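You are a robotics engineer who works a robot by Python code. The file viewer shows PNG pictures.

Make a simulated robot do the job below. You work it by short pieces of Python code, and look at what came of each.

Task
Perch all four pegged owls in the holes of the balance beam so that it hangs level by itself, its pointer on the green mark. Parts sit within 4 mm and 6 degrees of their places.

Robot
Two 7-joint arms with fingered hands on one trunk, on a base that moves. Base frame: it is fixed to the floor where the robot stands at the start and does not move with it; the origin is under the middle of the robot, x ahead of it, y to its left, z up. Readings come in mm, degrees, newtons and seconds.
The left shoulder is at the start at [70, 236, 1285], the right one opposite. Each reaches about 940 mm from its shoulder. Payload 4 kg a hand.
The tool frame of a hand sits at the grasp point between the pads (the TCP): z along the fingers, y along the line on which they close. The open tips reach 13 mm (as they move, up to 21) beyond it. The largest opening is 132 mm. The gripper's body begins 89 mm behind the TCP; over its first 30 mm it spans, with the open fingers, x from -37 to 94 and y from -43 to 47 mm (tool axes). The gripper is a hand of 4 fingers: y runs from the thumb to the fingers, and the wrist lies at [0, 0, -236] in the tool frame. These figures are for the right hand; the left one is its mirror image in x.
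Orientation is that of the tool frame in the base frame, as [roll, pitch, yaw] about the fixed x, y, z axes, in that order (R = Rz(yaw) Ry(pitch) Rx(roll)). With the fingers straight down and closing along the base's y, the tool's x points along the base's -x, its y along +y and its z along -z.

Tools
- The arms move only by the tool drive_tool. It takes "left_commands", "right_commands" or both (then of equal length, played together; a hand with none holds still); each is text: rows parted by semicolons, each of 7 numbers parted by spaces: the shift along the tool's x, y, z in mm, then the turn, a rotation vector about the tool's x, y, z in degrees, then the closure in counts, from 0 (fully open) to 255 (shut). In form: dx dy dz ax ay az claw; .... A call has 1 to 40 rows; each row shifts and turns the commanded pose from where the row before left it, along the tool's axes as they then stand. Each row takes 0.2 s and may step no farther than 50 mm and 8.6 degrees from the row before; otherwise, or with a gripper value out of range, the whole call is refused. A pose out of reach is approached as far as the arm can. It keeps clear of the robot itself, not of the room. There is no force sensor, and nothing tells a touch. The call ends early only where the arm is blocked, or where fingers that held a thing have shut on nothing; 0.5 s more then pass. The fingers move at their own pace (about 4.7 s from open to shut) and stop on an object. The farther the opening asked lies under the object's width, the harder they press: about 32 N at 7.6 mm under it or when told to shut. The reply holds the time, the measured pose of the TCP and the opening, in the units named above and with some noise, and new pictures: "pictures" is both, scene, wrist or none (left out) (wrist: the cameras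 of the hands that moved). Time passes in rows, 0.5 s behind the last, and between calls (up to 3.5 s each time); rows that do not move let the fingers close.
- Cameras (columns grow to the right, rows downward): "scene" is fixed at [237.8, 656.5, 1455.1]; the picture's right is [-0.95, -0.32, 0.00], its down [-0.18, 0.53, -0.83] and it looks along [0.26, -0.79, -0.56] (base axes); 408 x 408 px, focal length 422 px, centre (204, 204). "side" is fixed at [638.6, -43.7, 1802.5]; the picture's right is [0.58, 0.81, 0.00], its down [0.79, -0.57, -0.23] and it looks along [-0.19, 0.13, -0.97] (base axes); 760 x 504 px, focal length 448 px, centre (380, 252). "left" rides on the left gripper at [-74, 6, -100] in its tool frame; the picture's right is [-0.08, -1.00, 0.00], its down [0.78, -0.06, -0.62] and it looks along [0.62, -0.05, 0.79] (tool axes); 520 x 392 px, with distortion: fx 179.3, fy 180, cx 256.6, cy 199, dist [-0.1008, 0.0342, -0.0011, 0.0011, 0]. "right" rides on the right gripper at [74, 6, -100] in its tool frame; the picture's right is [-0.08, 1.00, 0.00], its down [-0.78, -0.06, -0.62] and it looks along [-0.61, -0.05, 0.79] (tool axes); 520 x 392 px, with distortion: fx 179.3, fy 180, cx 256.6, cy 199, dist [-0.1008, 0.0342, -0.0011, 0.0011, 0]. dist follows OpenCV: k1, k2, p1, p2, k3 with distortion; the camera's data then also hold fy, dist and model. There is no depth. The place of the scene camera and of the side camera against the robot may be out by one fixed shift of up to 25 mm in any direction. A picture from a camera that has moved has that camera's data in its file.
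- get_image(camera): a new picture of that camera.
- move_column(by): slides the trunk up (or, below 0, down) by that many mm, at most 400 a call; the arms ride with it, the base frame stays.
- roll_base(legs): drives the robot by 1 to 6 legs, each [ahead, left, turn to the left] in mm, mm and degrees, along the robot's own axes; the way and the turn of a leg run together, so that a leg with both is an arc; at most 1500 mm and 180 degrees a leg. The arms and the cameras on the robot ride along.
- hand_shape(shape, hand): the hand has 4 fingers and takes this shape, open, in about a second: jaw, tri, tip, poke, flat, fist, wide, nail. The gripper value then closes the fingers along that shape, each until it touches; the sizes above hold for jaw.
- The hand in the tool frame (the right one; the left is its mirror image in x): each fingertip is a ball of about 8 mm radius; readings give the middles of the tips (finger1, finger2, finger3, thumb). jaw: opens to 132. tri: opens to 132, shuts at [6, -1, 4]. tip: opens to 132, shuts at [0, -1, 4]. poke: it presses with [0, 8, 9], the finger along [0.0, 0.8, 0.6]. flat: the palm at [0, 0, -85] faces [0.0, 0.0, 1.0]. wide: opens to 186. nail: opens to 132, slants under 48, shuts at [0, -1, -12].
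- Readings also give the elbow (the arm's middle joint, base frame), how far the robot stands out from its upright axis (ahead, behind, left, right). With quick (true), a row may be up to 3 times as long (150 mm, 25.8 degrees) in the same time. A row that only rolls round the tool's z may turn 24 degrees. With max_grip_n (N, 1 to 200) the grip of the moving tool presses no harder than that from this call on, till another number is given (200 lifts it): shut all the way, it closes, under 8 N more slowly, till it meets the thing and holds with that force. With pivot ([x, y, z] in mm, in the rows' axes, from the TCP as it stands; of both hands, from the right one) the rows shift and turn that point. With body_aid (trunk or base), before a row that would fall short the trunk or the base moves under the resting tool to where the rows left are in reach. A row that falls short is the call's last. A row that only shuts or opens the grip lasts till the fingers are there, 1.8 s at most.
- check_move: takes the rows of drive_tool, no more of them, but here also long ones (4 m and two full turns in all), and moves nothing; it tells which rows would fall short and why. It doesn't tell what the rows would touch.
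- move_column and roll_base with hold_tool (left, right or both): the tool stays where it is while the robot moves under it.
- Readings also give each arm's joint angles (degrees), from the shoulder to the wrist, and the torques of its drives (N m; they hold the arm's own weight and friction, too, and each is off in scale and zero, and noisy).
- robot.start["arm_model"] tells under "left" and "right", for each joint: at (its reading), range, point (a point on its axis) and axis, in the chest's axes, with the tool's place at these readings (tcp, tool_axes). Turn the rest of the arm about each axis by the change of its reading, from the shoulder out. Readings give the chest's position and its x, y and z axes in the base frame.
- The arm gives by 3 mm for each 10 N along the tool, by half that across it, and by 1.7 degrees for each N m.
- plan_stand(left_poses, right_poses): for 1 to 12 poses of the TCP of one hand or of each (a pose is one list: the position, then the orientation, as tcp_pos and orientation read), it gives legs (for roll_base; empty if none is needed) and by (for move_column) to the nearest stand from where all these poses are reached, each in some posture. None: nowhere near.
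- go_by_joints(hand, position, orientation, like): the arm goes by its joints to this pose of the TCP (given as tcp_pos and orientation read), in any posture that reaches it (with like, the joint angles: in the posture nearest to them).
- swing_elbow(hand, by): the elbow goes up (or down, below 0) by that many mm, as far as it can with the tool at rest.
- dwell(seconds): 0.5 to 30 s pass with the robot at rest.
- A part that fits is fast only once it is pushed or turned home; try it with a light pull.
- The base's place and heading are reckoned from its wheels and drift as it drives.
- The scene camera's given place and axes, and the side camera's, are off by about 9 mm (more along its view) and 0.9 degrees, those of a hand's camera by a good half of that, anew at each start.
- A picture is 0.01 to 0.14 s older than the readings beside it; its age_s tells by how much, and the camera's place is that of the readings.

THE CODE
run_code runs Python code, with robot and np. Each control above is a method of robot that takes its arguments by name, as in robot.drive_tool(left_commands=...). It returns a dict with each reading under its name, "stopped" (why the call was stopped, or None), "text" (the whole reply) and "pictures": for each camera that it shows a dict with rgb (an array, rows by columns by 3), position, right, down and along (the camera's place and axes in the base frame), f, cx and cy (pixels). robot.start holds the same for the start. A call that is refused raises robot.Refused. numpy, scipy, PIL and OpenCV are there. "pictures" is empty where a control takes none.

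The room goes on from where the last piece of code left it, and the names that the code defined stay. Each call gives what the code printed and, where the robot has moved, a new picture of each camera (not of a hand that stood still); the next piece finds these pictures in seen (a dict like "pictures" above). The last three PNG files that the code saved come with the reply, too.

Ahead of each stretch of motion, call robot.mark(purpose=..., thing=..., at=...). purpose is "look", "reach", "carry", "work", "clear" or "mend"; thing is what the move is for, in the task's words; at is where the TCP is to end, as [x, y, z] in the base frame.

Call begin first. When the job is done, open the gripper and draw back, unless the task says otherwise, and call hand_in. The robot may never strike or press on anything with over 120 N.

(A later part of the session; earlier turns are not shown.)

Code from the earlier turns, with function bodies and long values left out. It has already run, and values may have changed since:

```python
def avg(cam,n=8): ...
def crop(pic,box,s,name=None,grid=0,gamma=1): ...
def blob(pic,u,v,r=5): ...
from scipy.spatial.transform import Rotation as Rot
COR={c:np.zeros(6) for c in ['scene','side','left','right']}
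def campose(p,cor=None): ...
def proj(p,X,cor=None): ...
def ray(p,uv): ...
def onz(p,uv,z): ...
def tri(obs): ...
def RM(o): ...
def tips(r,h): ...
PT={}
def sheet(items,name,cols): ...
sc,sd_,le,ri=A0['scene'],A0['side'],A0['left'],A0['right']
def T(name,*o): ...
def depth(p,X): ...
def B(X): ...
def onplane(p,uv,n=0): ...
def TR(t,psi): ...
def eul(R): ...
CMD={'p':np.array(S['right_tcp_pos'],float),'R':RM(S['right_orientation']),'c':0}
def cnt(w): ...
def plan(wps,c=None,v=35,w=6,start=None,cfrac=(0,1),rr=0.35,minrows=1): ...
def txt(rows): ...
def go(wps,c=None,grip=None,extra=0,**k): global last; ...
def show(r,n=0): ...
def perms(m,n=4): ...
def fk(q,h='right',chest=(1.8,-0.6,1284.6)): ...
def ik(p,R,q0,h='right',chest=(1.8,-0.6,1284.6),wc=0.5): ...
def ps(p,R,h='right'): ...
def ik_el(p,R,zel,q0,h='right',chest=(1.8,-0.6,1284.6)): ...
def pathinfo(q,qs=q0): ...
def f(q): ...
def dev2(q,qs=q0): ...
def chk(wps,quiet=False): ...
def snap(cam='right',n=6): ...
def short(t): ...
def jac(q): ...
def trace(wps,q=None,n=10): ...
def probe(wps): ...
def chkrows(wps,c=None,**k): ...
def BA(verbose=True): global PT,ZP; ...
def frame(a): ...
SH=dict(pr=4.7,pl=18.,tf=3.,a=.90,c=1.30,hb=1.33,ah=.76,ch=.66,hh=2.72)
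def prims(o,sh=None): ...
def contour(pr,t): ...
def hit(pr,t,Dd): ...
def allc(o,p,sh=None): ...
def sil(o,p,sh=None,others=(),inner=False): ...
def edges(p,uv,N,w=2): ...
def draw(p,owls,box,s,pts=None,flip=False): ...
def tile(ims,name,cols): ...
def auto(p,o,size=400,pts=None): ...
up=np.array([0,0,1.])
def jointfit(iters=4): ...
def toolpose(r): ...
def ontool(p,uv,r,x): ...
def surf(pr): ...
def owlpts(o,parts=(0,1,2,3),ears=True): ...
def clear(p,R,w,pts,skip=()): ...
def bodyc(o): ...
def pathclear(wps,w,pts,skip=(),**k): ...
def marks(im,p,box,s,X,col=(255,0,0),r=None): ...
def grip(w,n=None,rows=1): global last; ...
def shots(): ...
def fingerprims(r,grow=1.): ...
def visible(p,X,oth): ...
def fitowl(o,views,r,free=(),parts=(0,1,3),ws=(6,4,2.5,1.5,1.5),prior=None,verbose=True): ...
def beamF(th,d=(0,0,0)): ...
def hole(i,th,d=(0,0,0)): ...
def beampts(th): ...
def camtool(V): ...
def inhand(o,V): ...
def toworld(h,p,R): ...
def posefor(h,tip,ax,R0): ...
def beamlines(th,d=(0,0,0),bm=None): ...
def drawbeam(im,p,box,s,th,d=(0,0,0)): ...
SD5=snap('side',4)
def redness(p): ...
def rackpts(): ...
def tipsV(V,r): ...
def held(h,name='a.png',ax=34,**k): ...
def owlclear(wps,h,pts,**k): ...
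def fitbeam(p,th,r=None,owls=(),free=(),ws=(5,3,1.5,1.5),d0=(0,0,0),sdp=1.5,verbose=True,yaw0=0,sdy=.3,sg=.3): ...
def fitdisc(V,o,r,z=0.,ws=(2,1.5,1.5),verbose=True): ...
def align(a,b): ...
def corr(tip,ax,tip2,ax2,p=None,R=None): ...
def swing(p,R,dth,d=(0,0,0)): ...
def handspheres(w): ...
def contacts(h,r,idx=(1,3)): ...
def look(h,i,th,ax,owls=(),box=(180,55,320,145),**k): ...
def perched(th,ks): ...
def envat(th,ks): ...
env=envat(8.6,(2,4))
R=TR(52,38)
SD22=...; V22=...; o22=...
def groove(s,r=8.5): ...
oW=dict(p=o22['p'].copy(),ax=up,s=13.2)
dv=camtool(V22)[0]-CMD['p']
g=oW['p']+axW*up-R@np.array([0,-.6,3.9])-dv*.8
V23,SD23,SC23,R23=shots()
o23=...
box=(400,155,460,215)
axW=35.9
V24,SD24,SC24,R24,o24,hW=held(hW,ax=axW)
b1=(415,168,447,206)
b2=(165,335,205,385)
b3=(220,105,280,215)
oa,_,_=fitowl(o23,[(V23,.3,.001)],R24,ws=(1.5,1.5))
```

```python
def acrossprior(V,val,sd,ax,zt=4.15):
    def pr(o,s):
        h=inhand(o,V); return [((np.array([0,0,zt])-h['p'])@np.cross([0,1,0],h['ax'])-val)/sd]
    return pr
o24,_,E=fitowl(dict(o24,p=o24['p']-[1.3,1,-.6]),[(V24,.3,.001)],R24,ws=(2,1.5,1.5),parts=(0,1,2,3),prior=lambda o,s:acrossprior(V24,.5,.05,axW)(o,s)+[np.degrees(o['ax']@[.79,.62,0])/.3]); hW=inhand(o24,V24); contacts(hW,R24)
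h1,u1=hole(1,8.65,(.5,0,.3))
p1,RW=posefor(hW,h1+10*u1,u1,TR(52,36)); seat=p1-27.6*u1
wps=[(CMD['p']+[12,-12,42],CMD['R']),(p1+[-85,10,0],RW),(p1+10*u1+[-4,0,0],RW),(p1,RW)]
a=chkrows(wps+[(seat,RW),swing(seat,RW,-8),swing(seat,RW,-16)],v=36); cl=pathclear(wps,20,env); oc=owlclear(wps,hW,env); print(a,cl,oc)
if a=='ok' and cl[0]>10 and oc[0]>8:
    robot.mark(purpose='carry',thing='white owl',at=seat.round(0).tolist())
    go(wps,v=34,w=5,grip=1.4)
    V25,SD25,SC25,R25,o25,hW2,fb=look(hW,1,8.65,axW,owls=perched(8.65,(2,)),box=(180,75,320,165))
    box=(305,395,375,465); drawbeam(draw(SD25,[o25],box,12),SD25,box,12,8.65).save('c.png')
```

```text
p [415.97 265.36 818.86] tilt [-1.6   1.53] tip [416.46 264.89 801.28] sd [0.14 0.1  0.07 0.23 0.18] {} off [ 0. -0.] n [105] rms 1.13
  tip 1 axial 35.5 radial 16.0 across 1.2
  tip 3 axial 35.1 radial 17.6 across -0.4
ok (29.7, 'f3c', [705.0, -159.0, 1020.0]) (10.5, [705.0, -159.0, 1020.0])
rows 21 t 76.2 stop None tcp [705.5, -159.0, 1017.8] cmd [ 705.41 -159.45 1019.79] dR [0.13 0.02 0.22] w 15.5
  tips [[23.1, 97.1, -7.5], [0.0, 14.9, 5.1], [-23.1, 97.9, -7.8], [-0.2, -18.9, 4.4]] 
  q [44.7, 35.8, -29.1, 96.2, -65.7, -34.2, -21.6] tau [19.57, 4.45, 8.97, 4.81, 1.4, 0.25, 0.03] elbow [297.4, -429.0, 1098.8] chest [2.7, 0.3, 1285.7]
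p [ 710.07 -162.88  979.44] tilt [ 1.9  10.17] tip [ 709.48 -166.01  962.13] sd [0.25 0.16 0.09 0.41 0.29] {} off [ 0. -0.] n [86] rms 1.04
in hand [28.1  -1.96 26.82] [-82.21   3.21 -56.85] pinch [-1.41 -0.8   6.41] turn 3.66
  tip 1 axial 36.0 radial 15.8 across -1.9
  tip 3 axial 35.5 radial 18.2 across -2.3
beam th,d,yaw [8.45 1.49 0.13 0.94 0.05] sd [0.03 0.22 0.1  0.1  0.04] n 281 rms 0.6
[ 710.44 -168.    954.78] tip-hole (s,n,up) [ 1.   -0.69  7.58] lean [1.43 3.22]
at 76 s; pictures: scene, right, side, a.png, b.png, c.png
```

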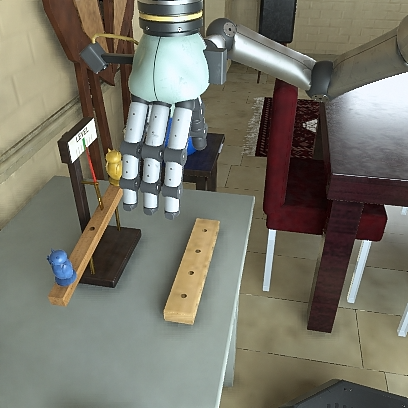

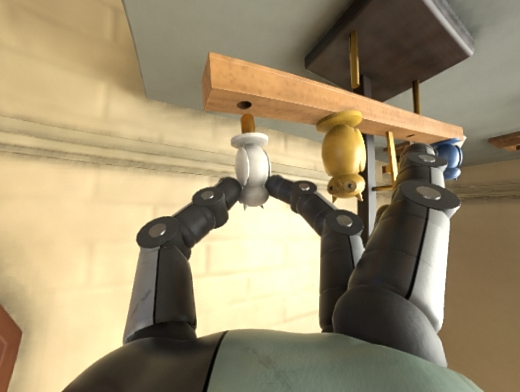

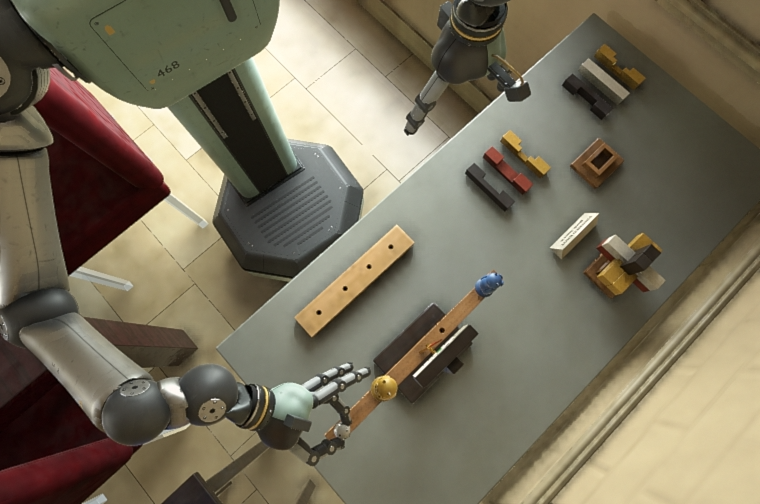

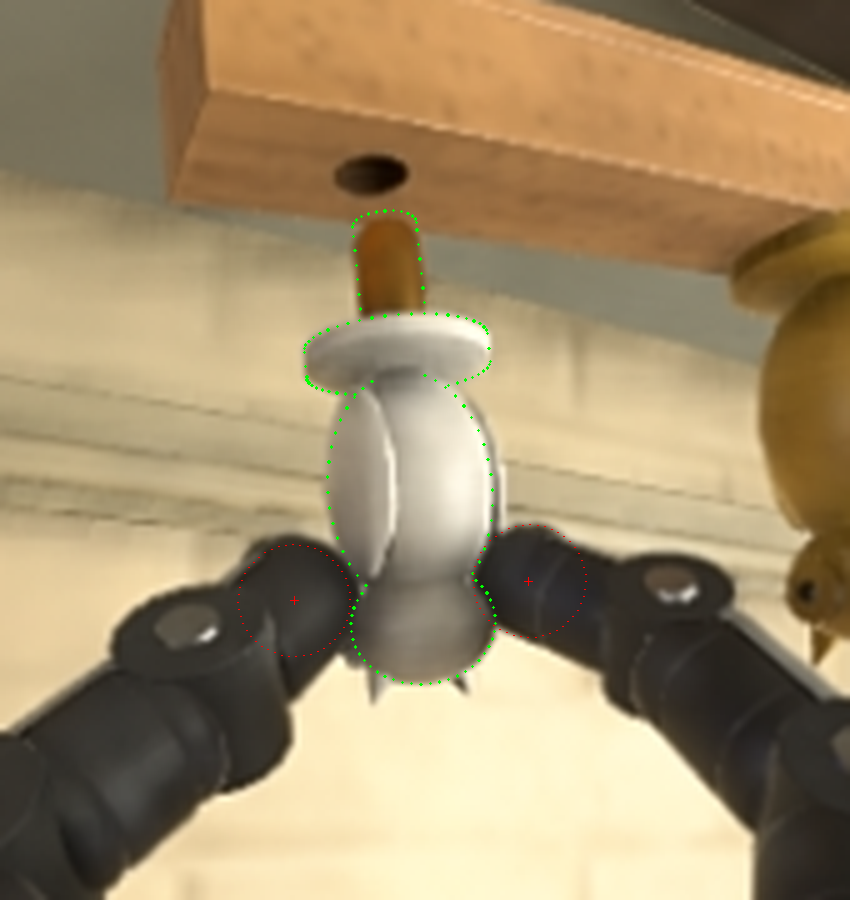

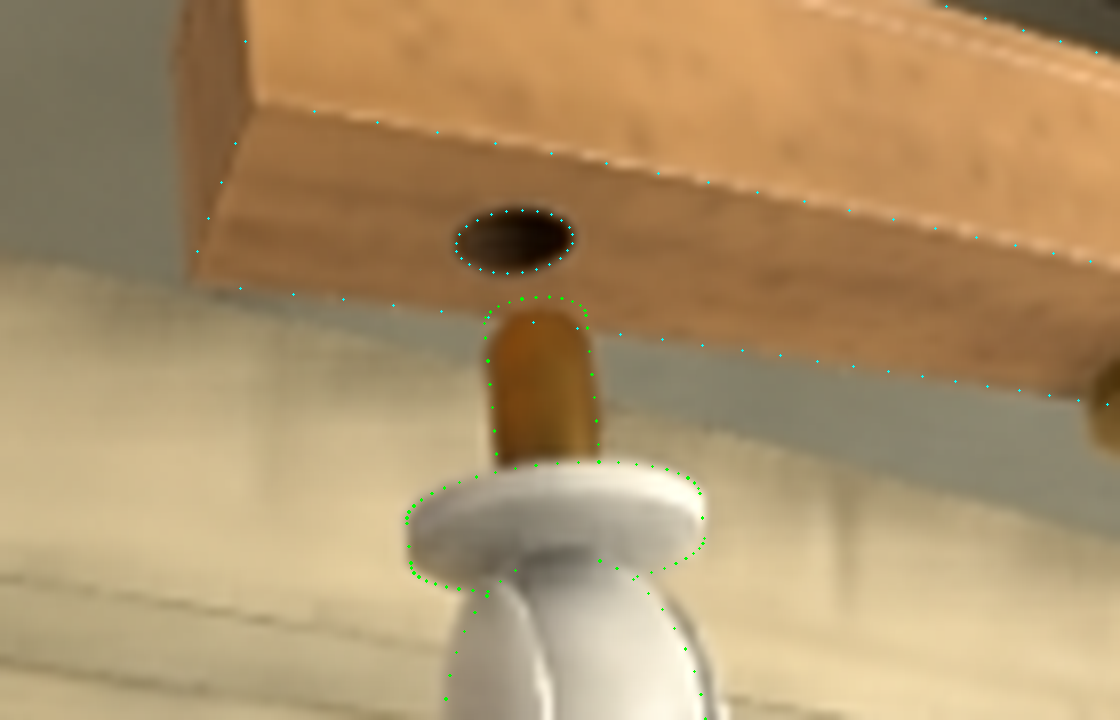

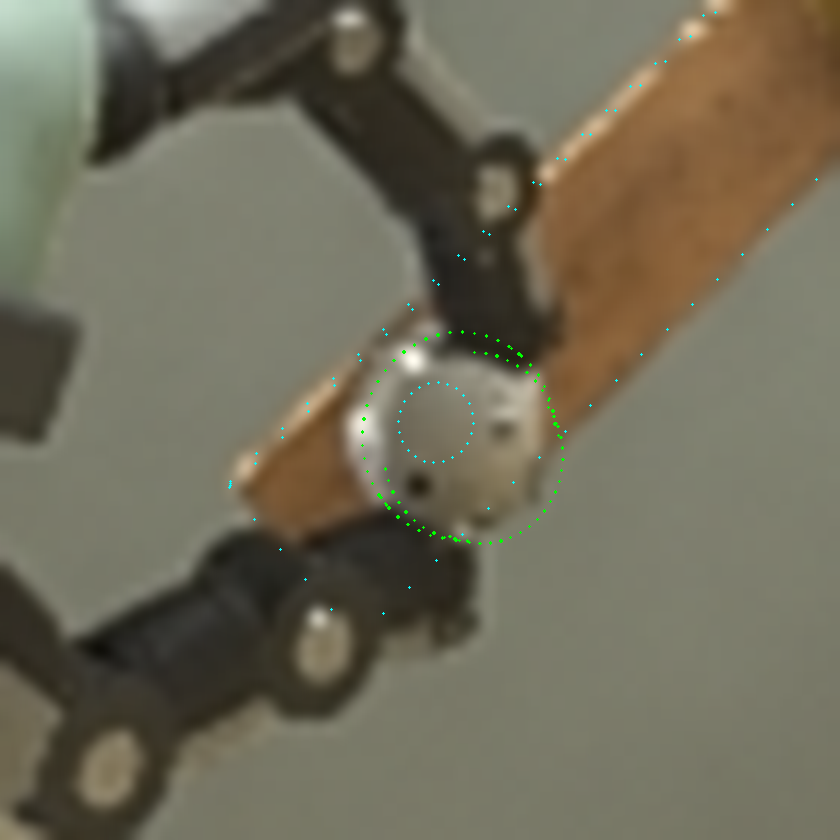

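```python
def anchored(V,fb):
    """copy of a picture whose pose is shifted so that the beam lies at its nominal place"""
    W=dict(V); t,R=campose(V); x=fb['x']; Rz=Rot.from_euler('z',-x[4],degrees=True).as_matrix()
    W['_R']=Rz@V['_R']; W['position']=t-x[1:4]-W['_R']@COR[V['cam']][:3]; return W
fs=fitbeam(SD25,8.5,R25,[o25]+perched(8.5,(2,4)),ws=(1.5,1.5),sdp=np.array([.7,.7,.1]),sdy=.01,sg=.4)
print(onz(SD22,blob(SD22,341.5,430.3),954)-hole(1,8.5)[0])
Wv=anchored(V25,fb); th=fb['x'][0]; F=beamF(th)[1]; o0=dict(o25,p=o25['p']-fb['x'][1:4])
for parts in [(0,1,3),(0,1,2,3)]:
    oj,sh,E=fitowl(o0,[(Wv,.45,.001),(SD25,.3,.1)],R25,parts=parts,free=('s','pl'),ws=(3,2,1.5,1.5))
    print('tip-hole',(oj['p']-SH['pl']*oj['ax']-hole(1,th)[0])@F,'lean',np.degrees(oj['ax']@F)[:2]); contacts(inhand(oj,Wv),R25)
tile([auto(Wv,oj,600,E[0]),auto(SD25,oj,600,E[1])],'a.png',2)
tile([crop(V24,b3,9,None,10,1.3),crop(V25,b3,9,None,10,1.3)],'b.png',2)
```

```text
beam th,d,yaw [ 8.99 -0.08  0.79  0.    0.  ] sd [0.41 0.11 0.59 0.1  0.01] n 230 rms 0.94
[0.35 0.25 0.  ]
p [ 707.74 -163.68  978.93] tilt [1.96 9.77] tip [ 707.2  -166.4   963.21] sd [0.23 0.14 0.12 0.33 0.27 0.04 0.2 ] {'s': 13.206, 'pl': 15.958} off [ 0.   -0.   -0.04  0.11] n [85, 38] rms 0.77
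tip-hole [ 0.61 -1.63  7.94] lean [1.03 3.23]
  tip 1 axial 35.6 radial 15.9 across -0.7
  tip 3 axial 35.3 radial 17.9 across -1.1
p [ 707.73 -163.68  978.88] tilt [1.98 9.76] tip [ 707.18 -166.39  963.21] sd [0.23 0.14 0.12 0.33 0.25 0.04 0.2 ] {'s': 13.236, 'pl': 15.91} off [ 0.   -0.   -0.04  0.1 ] n [109, 41] rms 0.79
tip-hole [ 0.62 -1.65  7.89] lean [1.01 3.25]
  tip 1 axial 35.6 radial 15.9 across -0.7
  tip 3 axial 35.3 radial 17.9 across -1.1
at 76 s; pictures: a.png, b.png
```

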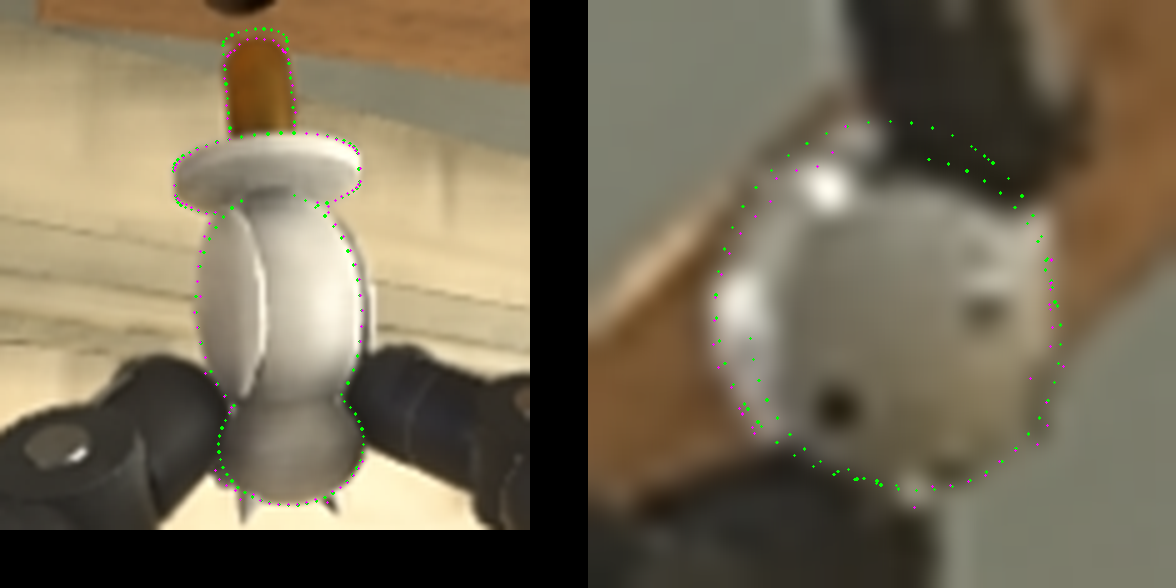

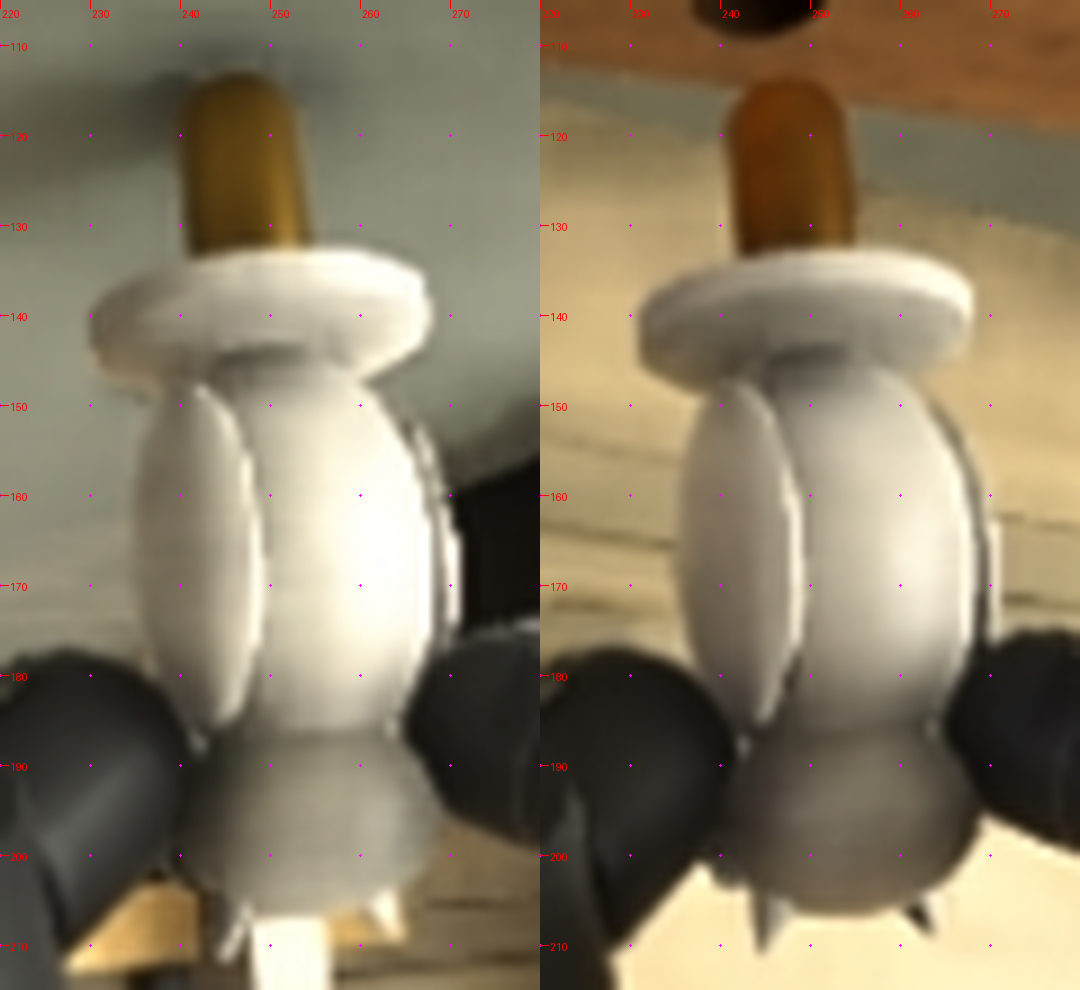

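```python
hl=fb['holes'][0]; tip=hl+F@[.6,-1.4,8.3]; ax=F@np.r_[np.radians([.8,2.]),1]
wps=[corr(tip,ax,hl+4*F[:,2],F[:,2]),corr(tip,ax,hl-14*F[:,2],F[:,2])]
go(wps,v=4.5,w=1.5,grip=1.4)
V26,SD26,SC26,R26,o26,hW2,fb=look(hW2,1,8,axW,owls=perched(8,(2,)),box=(180,75,320,165),parts=(1,3))
```

```text
rows 8 t 78.0 stop None tcp [704.3, -165.4, 998.8] cmd [ 705.44 -164.17  997.8 ] dR [ 0.1   0.24 -0.14] w 15.5
  tips [[23.1, 97.1, -7.5], [0.0, 14.9, 5.1], [-23.1, 97.9, -7.8], [-0.2, -18.9, 4.4]] 
  q [40.4, 37.0, -28.8, 96.7, -59.4, -32.8, -26.6] tau [18.29, 5.54, 9.1, 5.2, 1.52, 0.19, 0.01] elbow [279.0, -432.3, 1085.2] chest [2.7, 0.2, 1285.7]
p [ 708.85 -168.34  958.47] tilt [0.94 9.11] tip [ 708.56 -171.13  941.1 ] sd [0.26 0.17 0.09 0.4  0.29] {} off [ 0. -0.] n [62] rms 0.86
in hand [28.45 -1.93 26.24] [-82.67   2.42 -56.21] pinch [-1.23 -1.07  6.06] turn 0.64
  tip 1 axial 35.8 radial 16.0 across -1.5
  tip 3 axial 35.6 radial 17.9 across -1.9
beam th,d,yaw [ 8.57  0.06 -0.42 -0.44  0.07] sd [0.03 0.27 0.12 0.1  0.04] n 224 rms 0.88
[ 708.99 -168.6   953.8 ] tip-hole (s,n,up) [ -0.54  -0.76 -12.93] lean [0.38 2.14]
at 78 s; pictures: scene, right, side, a.png, b.png
```

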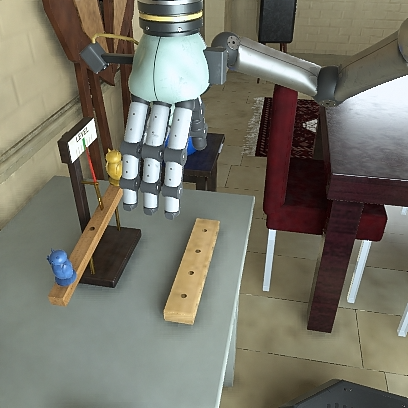

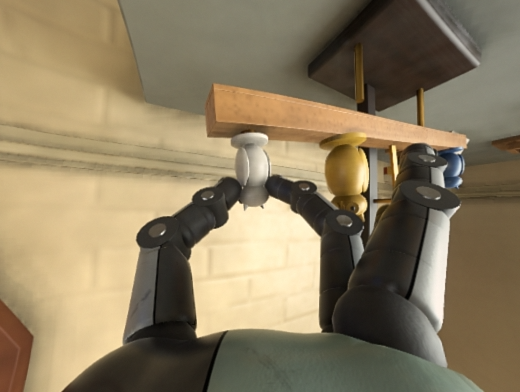

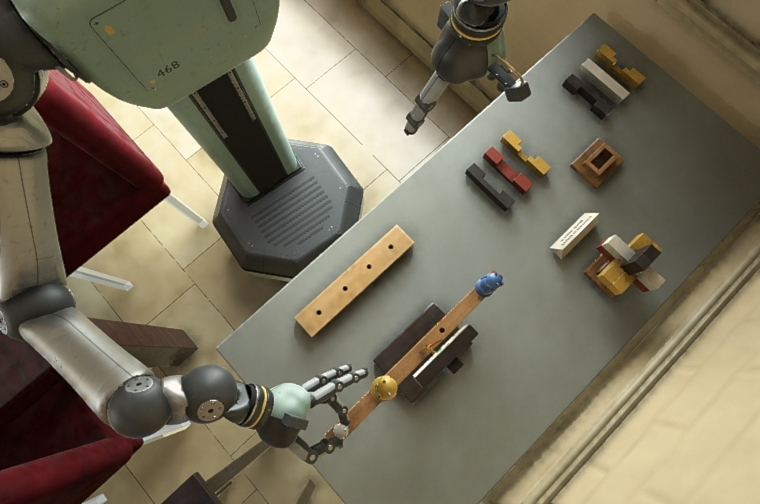

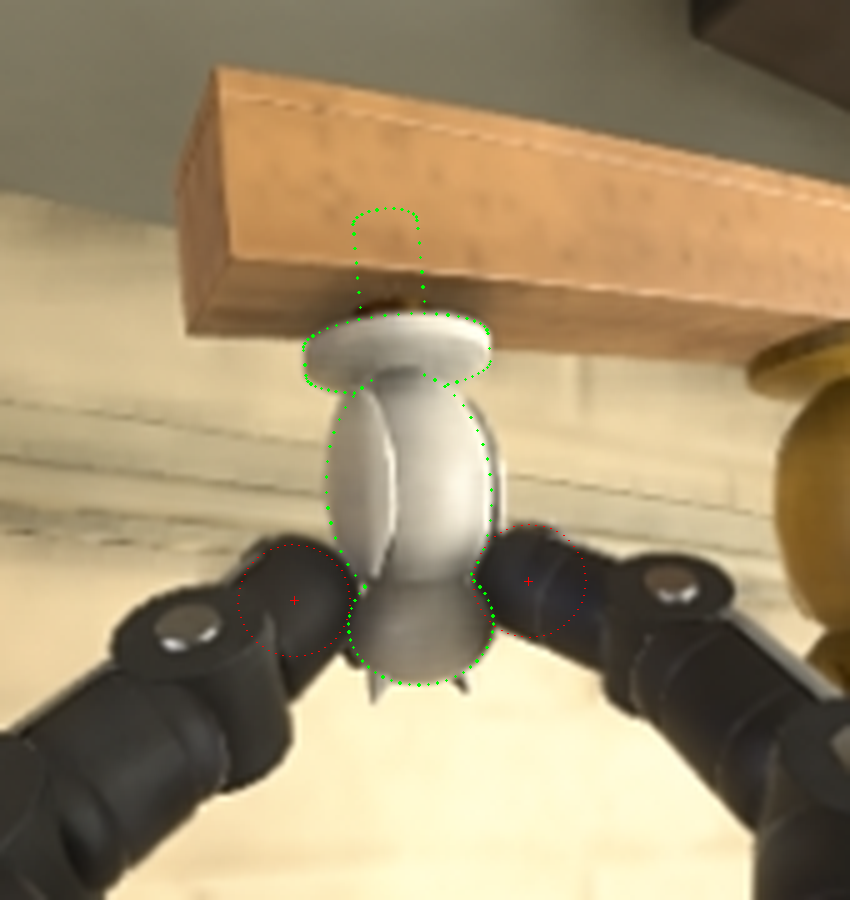

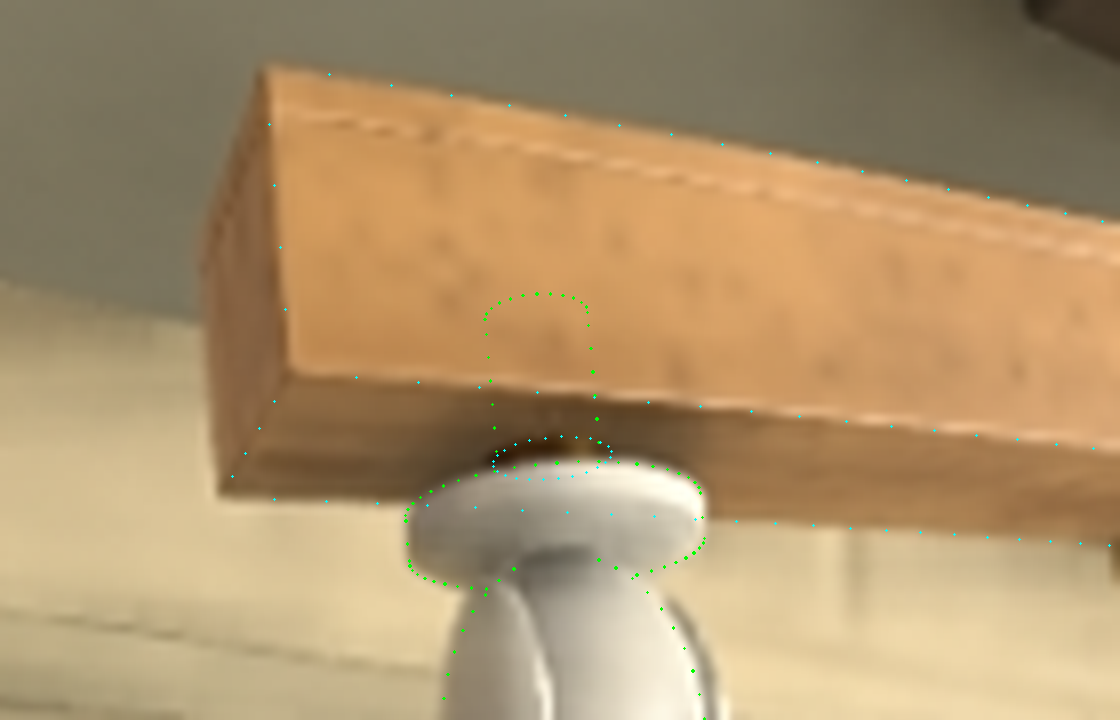

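```python
F=beamF(8.57)[1]; ps_=CMD['p']+F@[0.3,0.2,-4.7]; Rs_=CMD['R']
wps=[(ps_,Rs_)]+[swing(ps_,Rs_,-a) for a in (3.4,6.8,10.2,13.6)]
a=chkrows(wps,v=8,w=2.2); print(a,clear(*wps[-1],44,envat(-5,(2,4))),clear(*wps[-1],44,envat(-8.8,(2,4))))
if a=='ok':
    go(wps,v=8,w=2.2,grip=1.4)
    V27,SD27,SC27,R27,o27,hW2,fb=look(hW2,1,-5,axW,owls=perched(-5,(2,)),box=(180,75,320,165),parts=(1,3))
    gap=(o27['p']-fb['holes'][0]); print(gap)
    if np.linalg.norm(gap)<4:
        robot.mark(purpose='clear',thing='white owl',at=(CMD['p']-50*CMD['R'][:,2]).round(0).tolist())
        grip(46)
        V28,SD28,SC28,R28=shots(); fb=fitbeam(V28,-7.5,R28,perched(-7.5,(1,2,4)),ws=(12,8,5,3,1.5,1.5))
```

```text
ok (24.4, 'f3c') (25.8, 'f3c')
rows 10 t 80.6 stop None tcp [703.7, -158.2, 946.3] cmd [ 704.84 -158.19  945.69] dR [ 0.12  0.15 -0.14] w 15.4
  tips [[23.1, 97.1, -7.5], [0.0, 14.9, 5.1], [-23.1, 97.9, -7.8], [-0.2, -18.9, 4.4]] 
  q [31.6, 36.1, -25.6, 90.6, -49.1, -19.8, -31.7] tau [16.93, 6.59, 8.66, 6.41, 1.15, 0.53, 0.07] elbow [243.5, -428.4, 1057.6] chest [2.5, 0.2, 1285.7]
p [ 707.87 -153.79  908.18] tilt [ 2.1  -4.49] tip [ 707.23 -152.41  890.65] sd [0.26 0.18 0.06 0.42 0.32] {} off [ 0. -0.] n [58] rms 0.87
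in hand [27.92 -2.01 26.21] [-82.07   2.93 -57.06] pinch [-1.54 -0.96  5.73] turn 0.66
  tip 1 axial 35.5 radial 15.9 across -1.4
  tip 3 axial 35.0 radial 18.0 across -1.9
beam th,d,yaw [-5.15  0.84 -1.56  2.35 -0.01] sd [0.02 0.27 0.1  0.08 0.04] n 191 rms 0.64
[ 707.76 -154.16  908.9 ] tip-hole (s,n,up) [  0.16  -0.3  -18.34] lean [0.42 1.49]
[ 0.11  0.37 -0.72]
rows 0 t 82.1 stop None tcp [703.5, -158.0, 946.3] cmd [ 704.84 -158.19  945.69] dR [-0.02  0.42 -0.14] w 44.9
  tips [[23.1, 101.6, -11.9], [0.2, 31.1, 4.7], [-23.3, 102.0, -12.3], [0.1, -32.4, 4.5]] 
  q [31.6, 36.1, -25.6, 90.6, -49.2, -19.8, -31.7] tau [17.34, 7.19, 8.39, 6.59, 1.26, 0.48, 0.08] elbow [245.6, -429.6, 1054.4] chest [2.4, 0.2, 1285.7]
beam th,d,yaw [-8.35  0.49 -1.27  0.79  0.01] sd [0.03 0.27 0.12 0.09 0.04] n 179 rms 0.45
at 82 s; pictures: scene, right, side, a.png, b.png
```

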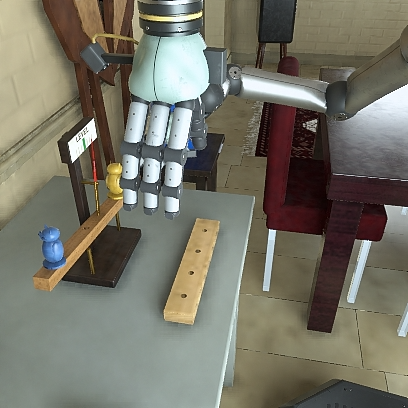

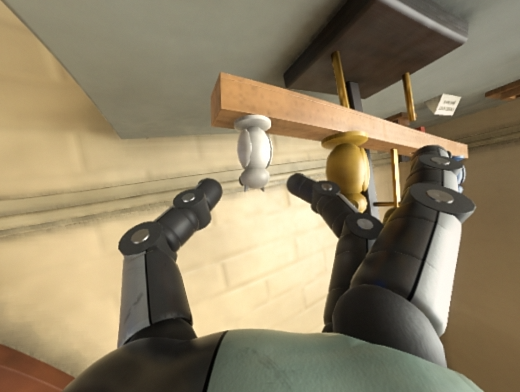

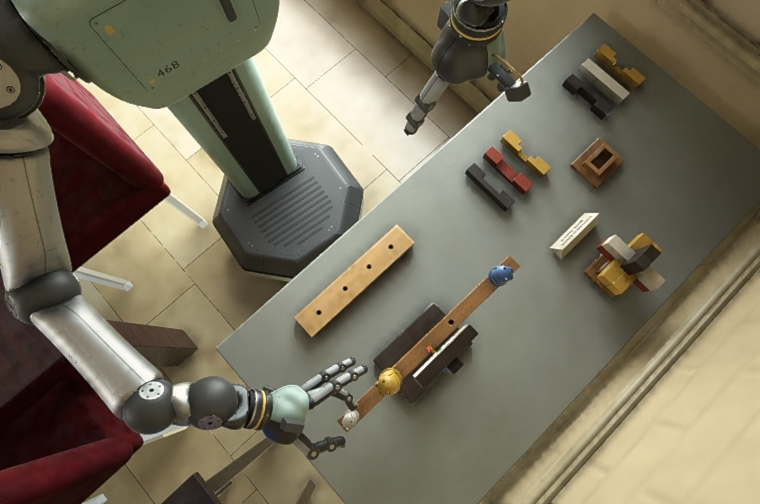

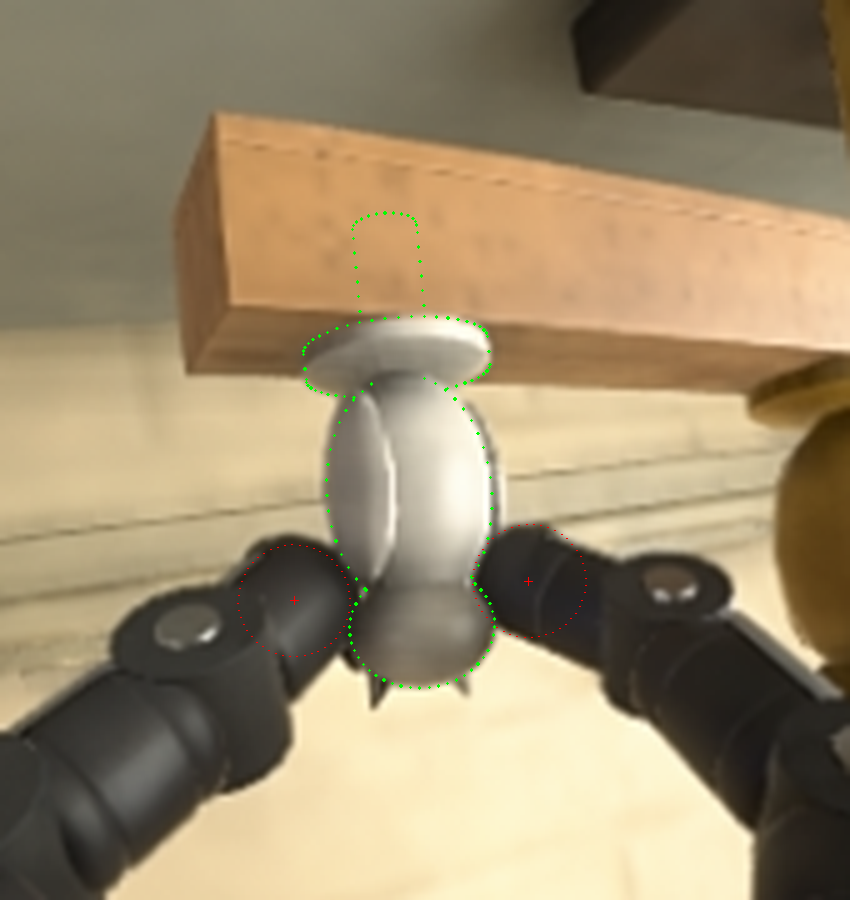

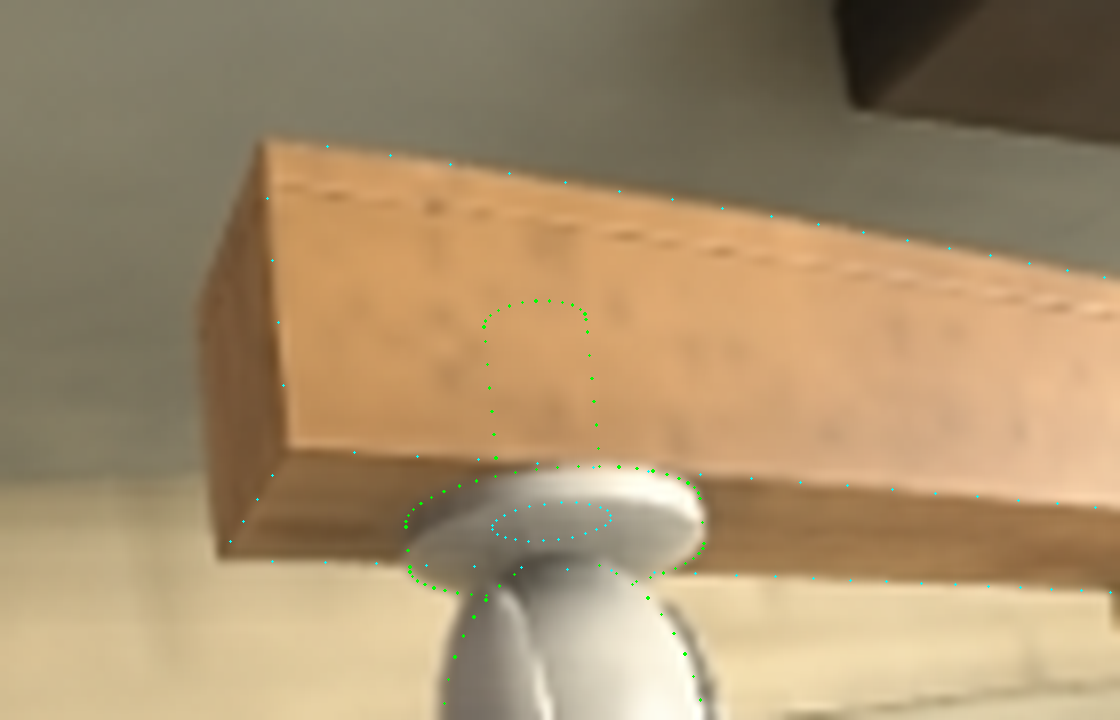

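```python
e0=PT['tA'].copy(); eu=np.array([-0.1335,0.991,0]); en=np.array([0.991,0.1335,0])
print([ (onz(sd_,uv,800)-e0)@en for uv in [(290,283),(356,225),(450,138.5),(594,13)]],(onz(sd_,(594,13),800)-e0)@eu,(PT['tB']-e0)@en)
tabpts=np.array([e0+eu*a+en*b-up*c for a in np.arange(0,1200,12) for b in (0,15,30,60,90) for c in (0,20,40)])
env=np.r_[envat(-8.4,(1,2,4)),tabpts]
back=(CMD['p']-50*CMD['R'][:,2],CMD['R'])
for tgt in [([315,-120,800],TR(5,10)),([315,-120,800],TR(12,15)),([315,-120,780],TR(12,25)),([320,-160,800],TR(10,25))]:
    wps=[back,(np.array([380,-150,900.]),TR(25,20)),(np.array(tgt[0],float),tgt[1])]
    print(chkrows(wps),pathclear(wps,45,env))
```

```text
[np.float64(2.822969720534521), np.float64(3.9837770857557877), np.float64(-1.376660937917613), np.float64(3.22281564357249)] 1230.3565945617347 594.5410565260233
ok (10.9, 'f2c', [704.0, -159.0, 946.0])
ok (10.9, 'f2c', [704.0, -159.0, 946.0])
ok (10.9, 'f2c', [704.0, -159.0, 946.0])
ok (10.9, 'f2c', [704.0, -159.0, 946.0])
at 82 s; pictures: scene, side
```

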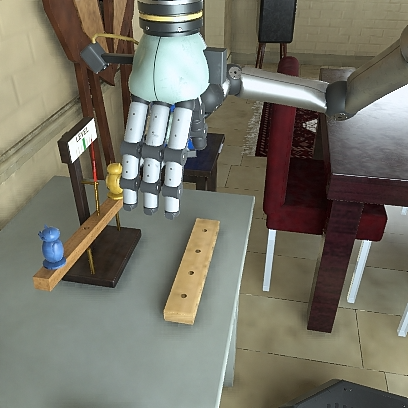

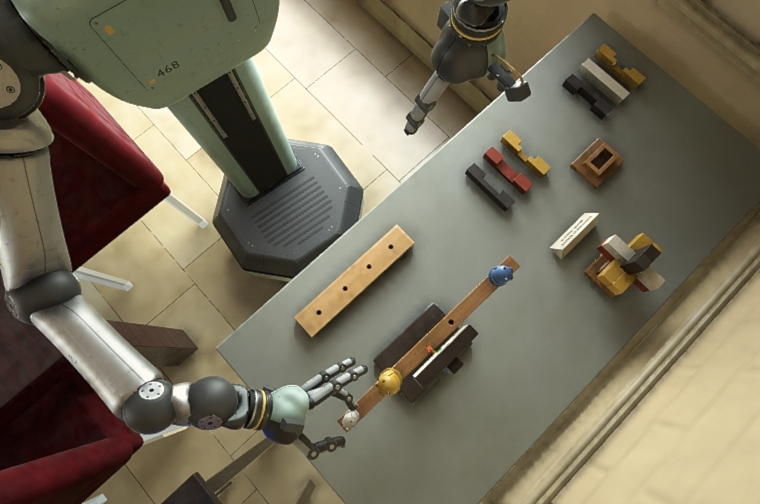

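```python
wps=[back,(np.array([370,-145,900.]),TR(25,18)),(np.array([312,-115,790.]),TR(5,12))]
print(chkrows(wps),pathclear(wps[1:],45,env,start=dict(p=back[0],R=back[1],c=0)))
robot.mark(purpose='look',thing='red owl',at=wps[-1][0].tolist())
go(wps,v=36,extra=1)
V29,SD29,SC29,R29=shots()
crop(V29,(0,0,520,340),3,None,20,.7).save('a.png')
```

```text
ok (41.3, 'f2c', [672.0, -185.0, 973.0])
rows 18 t 86.6 stop None tcp [309.9, -113.6, 788.7] cmd [ 312. -115.  790.] dR [-0.08  0.39 -0.  ] w 45.0
  tips [[23.1, 101.6, -11.9], [0.2, 31.1, 4.7], [-23.4, 103.6, -12.3], [0.1, -32.4, 4.5]] 
  q [74.6, 28.7, -114.8, 127.0, -71.0, -34.9, 84.1] tau [14.08, -0.33, 7.25, 3.27, 0.17, -0.07, -0.07] elbow [374.1, -375.7, 1187.4] chest [4.3, 0.7, 1283.6]
at 87 s; pictures: scene, right, side, a.png
```

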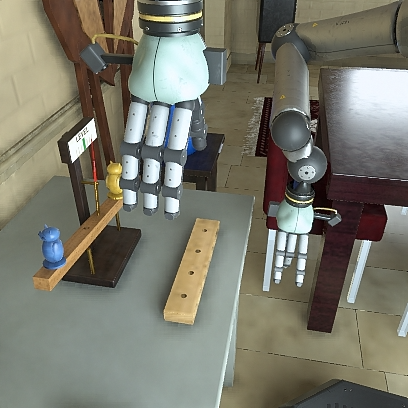

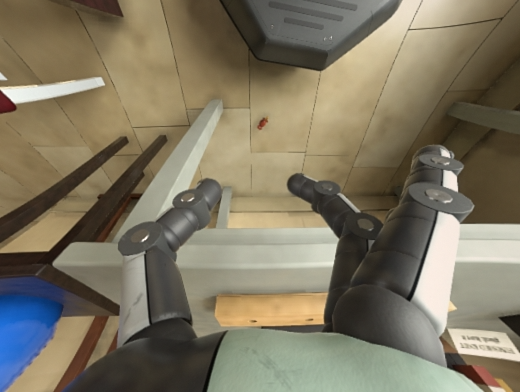

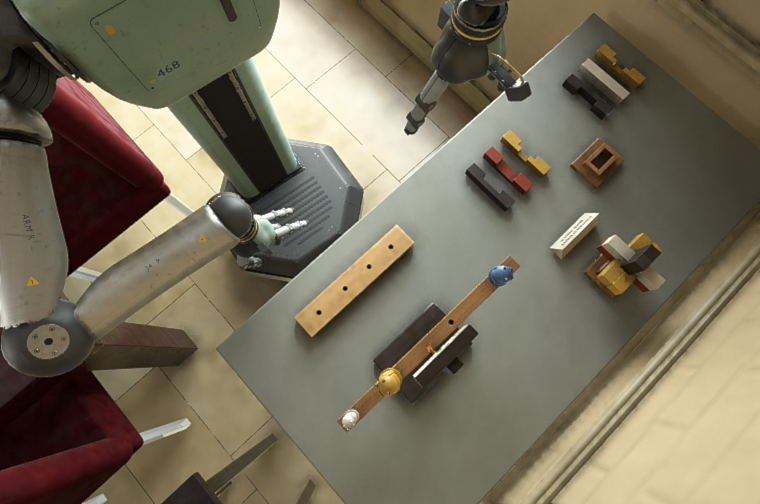

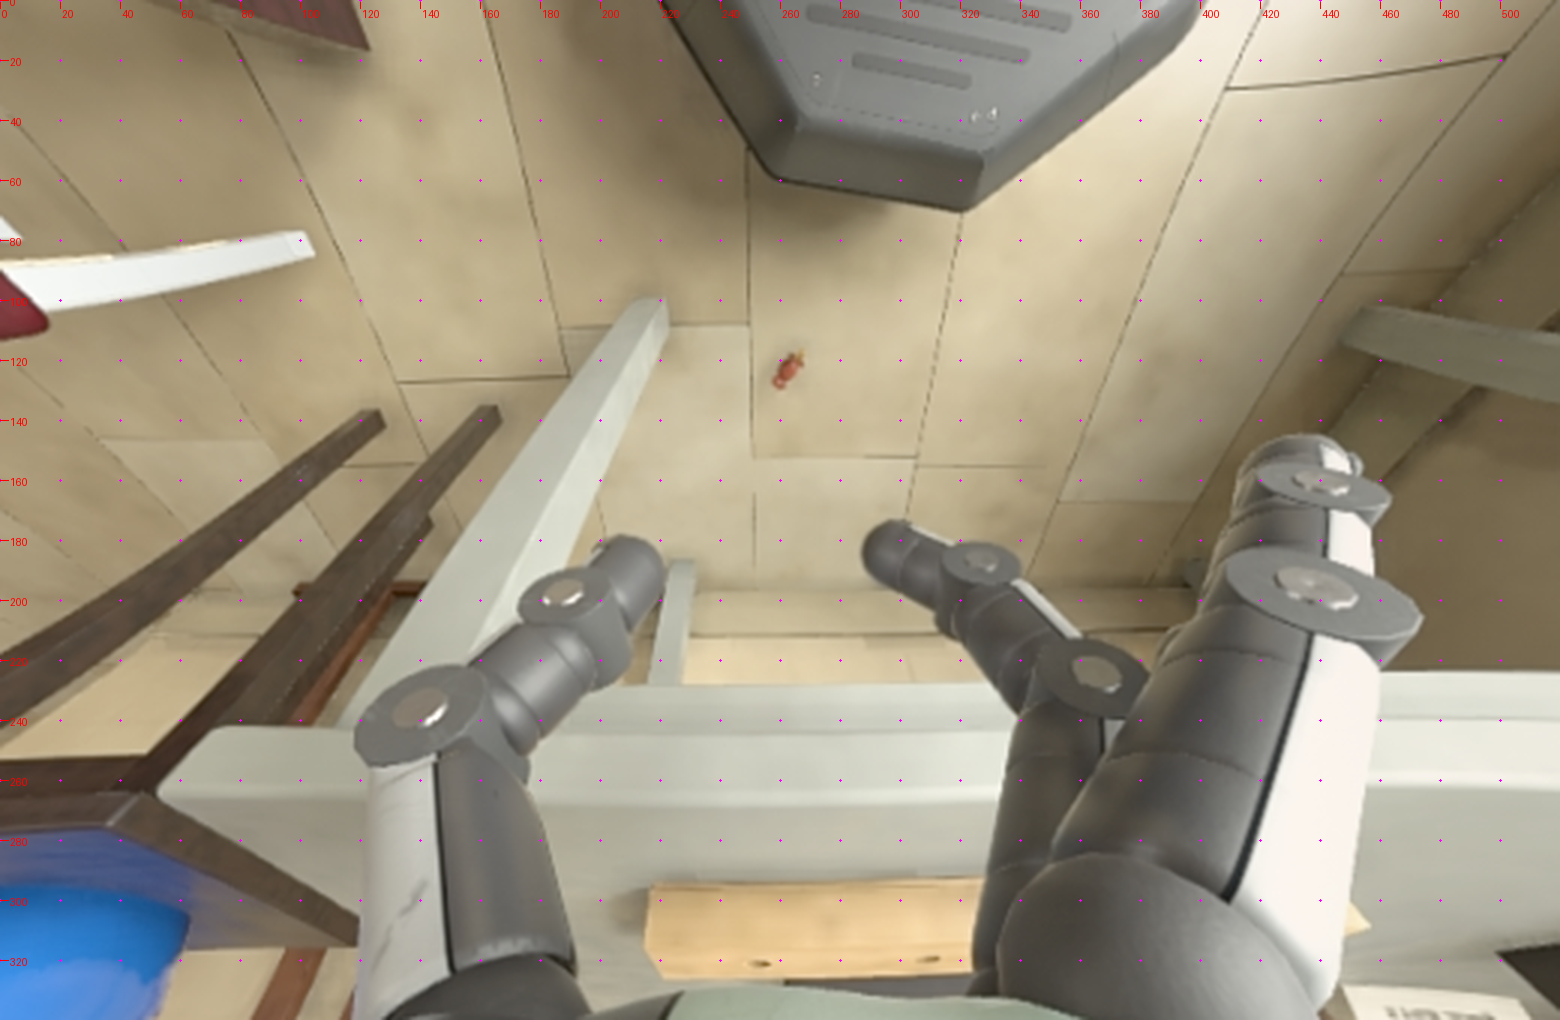

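```python
V29=snap(n=25); L29=snap('left',15)
hd,pg=onz(V29,(259.6,127.2),13),onz(V29,(266.8,117.6),17); print('head',hd,'peg',pg,np.linalg.norm(hd-pg))
ax=(hd-pg)/np.linalg.norm(hd-pg); oR=dict(p=pg+17*ax,ax=ax,s=15.85)
oR,_,E=fitowl(oR,[(V29,.5,.001)],None,parts=(0,1,2,3),ws=(1.5,1.5,1.5),prior=lambda o,s:[(o['p'][2]-15.8)/.2,(o['ax'][2]+.08)/.005]); print('yaw',np.degrees(np.arctan2(oR['ax'][1],oR['ax'][0])))
print('leg',[onz(V29,uv,0).round(0) for uv in [(211.5,99),(222.7,99.5),(222.5,108)]],'left leg',onz(V29,(446,114),0),'wall',onz(V29,(270,197),0),onz(V29,(480,95),0))
def onn(p,uv,n):
    t,d=ray(p,uv); return t+d*(n-(t-e0)@en)/(d@en)
print('top edge',onn(V29,(270,266),3),'under top',onn(V29,(270,243.5),3),'apron',[onn(V29,(270,228),n)[2] for n in (10,20,30,40,50,60)])
print('leg n',(onz(V29,(222.7,99.5),0)-e0)@en)
print('base front',[onz(V29,(290,64.5),z).round(0) for z in (20,50)],[onz(V29,(296,46.5),z).round(0) for z in (100,150,200)])
print('chair feet',onz(sd_,(203,224),0),onz(SD5,(128,286),0),onz(L29,(365,171),0),onz(L29,(322,173),0))
tile([auto(V29,oR,500),crop(V29,(247,108,279,140),15)],'a.png',2)
crop(L29,(0,100,520,392),3,'b.png',20,.7)
crop(SD29,(0,0,760,504),2,'c.png',40,.6)
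```

```text
head [546.36 -55.39  13.  ] peg [495.14 -28.74  17.  ] 57.87103607036405
p [505.69 -32.89  15.79] tilt [ 50.73 -26.24] tip [490.11 -24.83  17.2 ] sd [0.44 0.45 0.2  0.28 0.83] {} off [ 0. -0.] n [124] rms 0.58
yaw -27.355511235668672
leg [array([ 449., -289.,    0.]), array([ 445., -239.,    0.]), array([ 482., -239.,    0.])] left leg [349.   855.05   0.  ] wall [999.05  80.73  -0.  ] [263.42 931.43   0.  ]
top edge [398.94 -86.77 797.16] under top [398.7  -85.   769.96] apron [np.float64(742.2666536278145), np.float64(734.334305093691), np.float64(726.4019565595676), np.float64(718.4696080254439), np.float64(710.5372594913205), np.float64(702.6049109571969)]
leg n 28.656931048769334
base front [array([274.,  28.,  20.]), array([272.,  22.,  50.])] [array([216.,  21., 100.]), array([216.,  12., 150.]), array([217.,   3., 200.])]
chair feet [-213.47 -329.98    0.  ] [-163.47 -706.38    0.  ] [-159.3  -702.21    0.  ] [-214.36 -338.81    0.  ]
at 87 s; pictures: a.png, b.png, c.png
```

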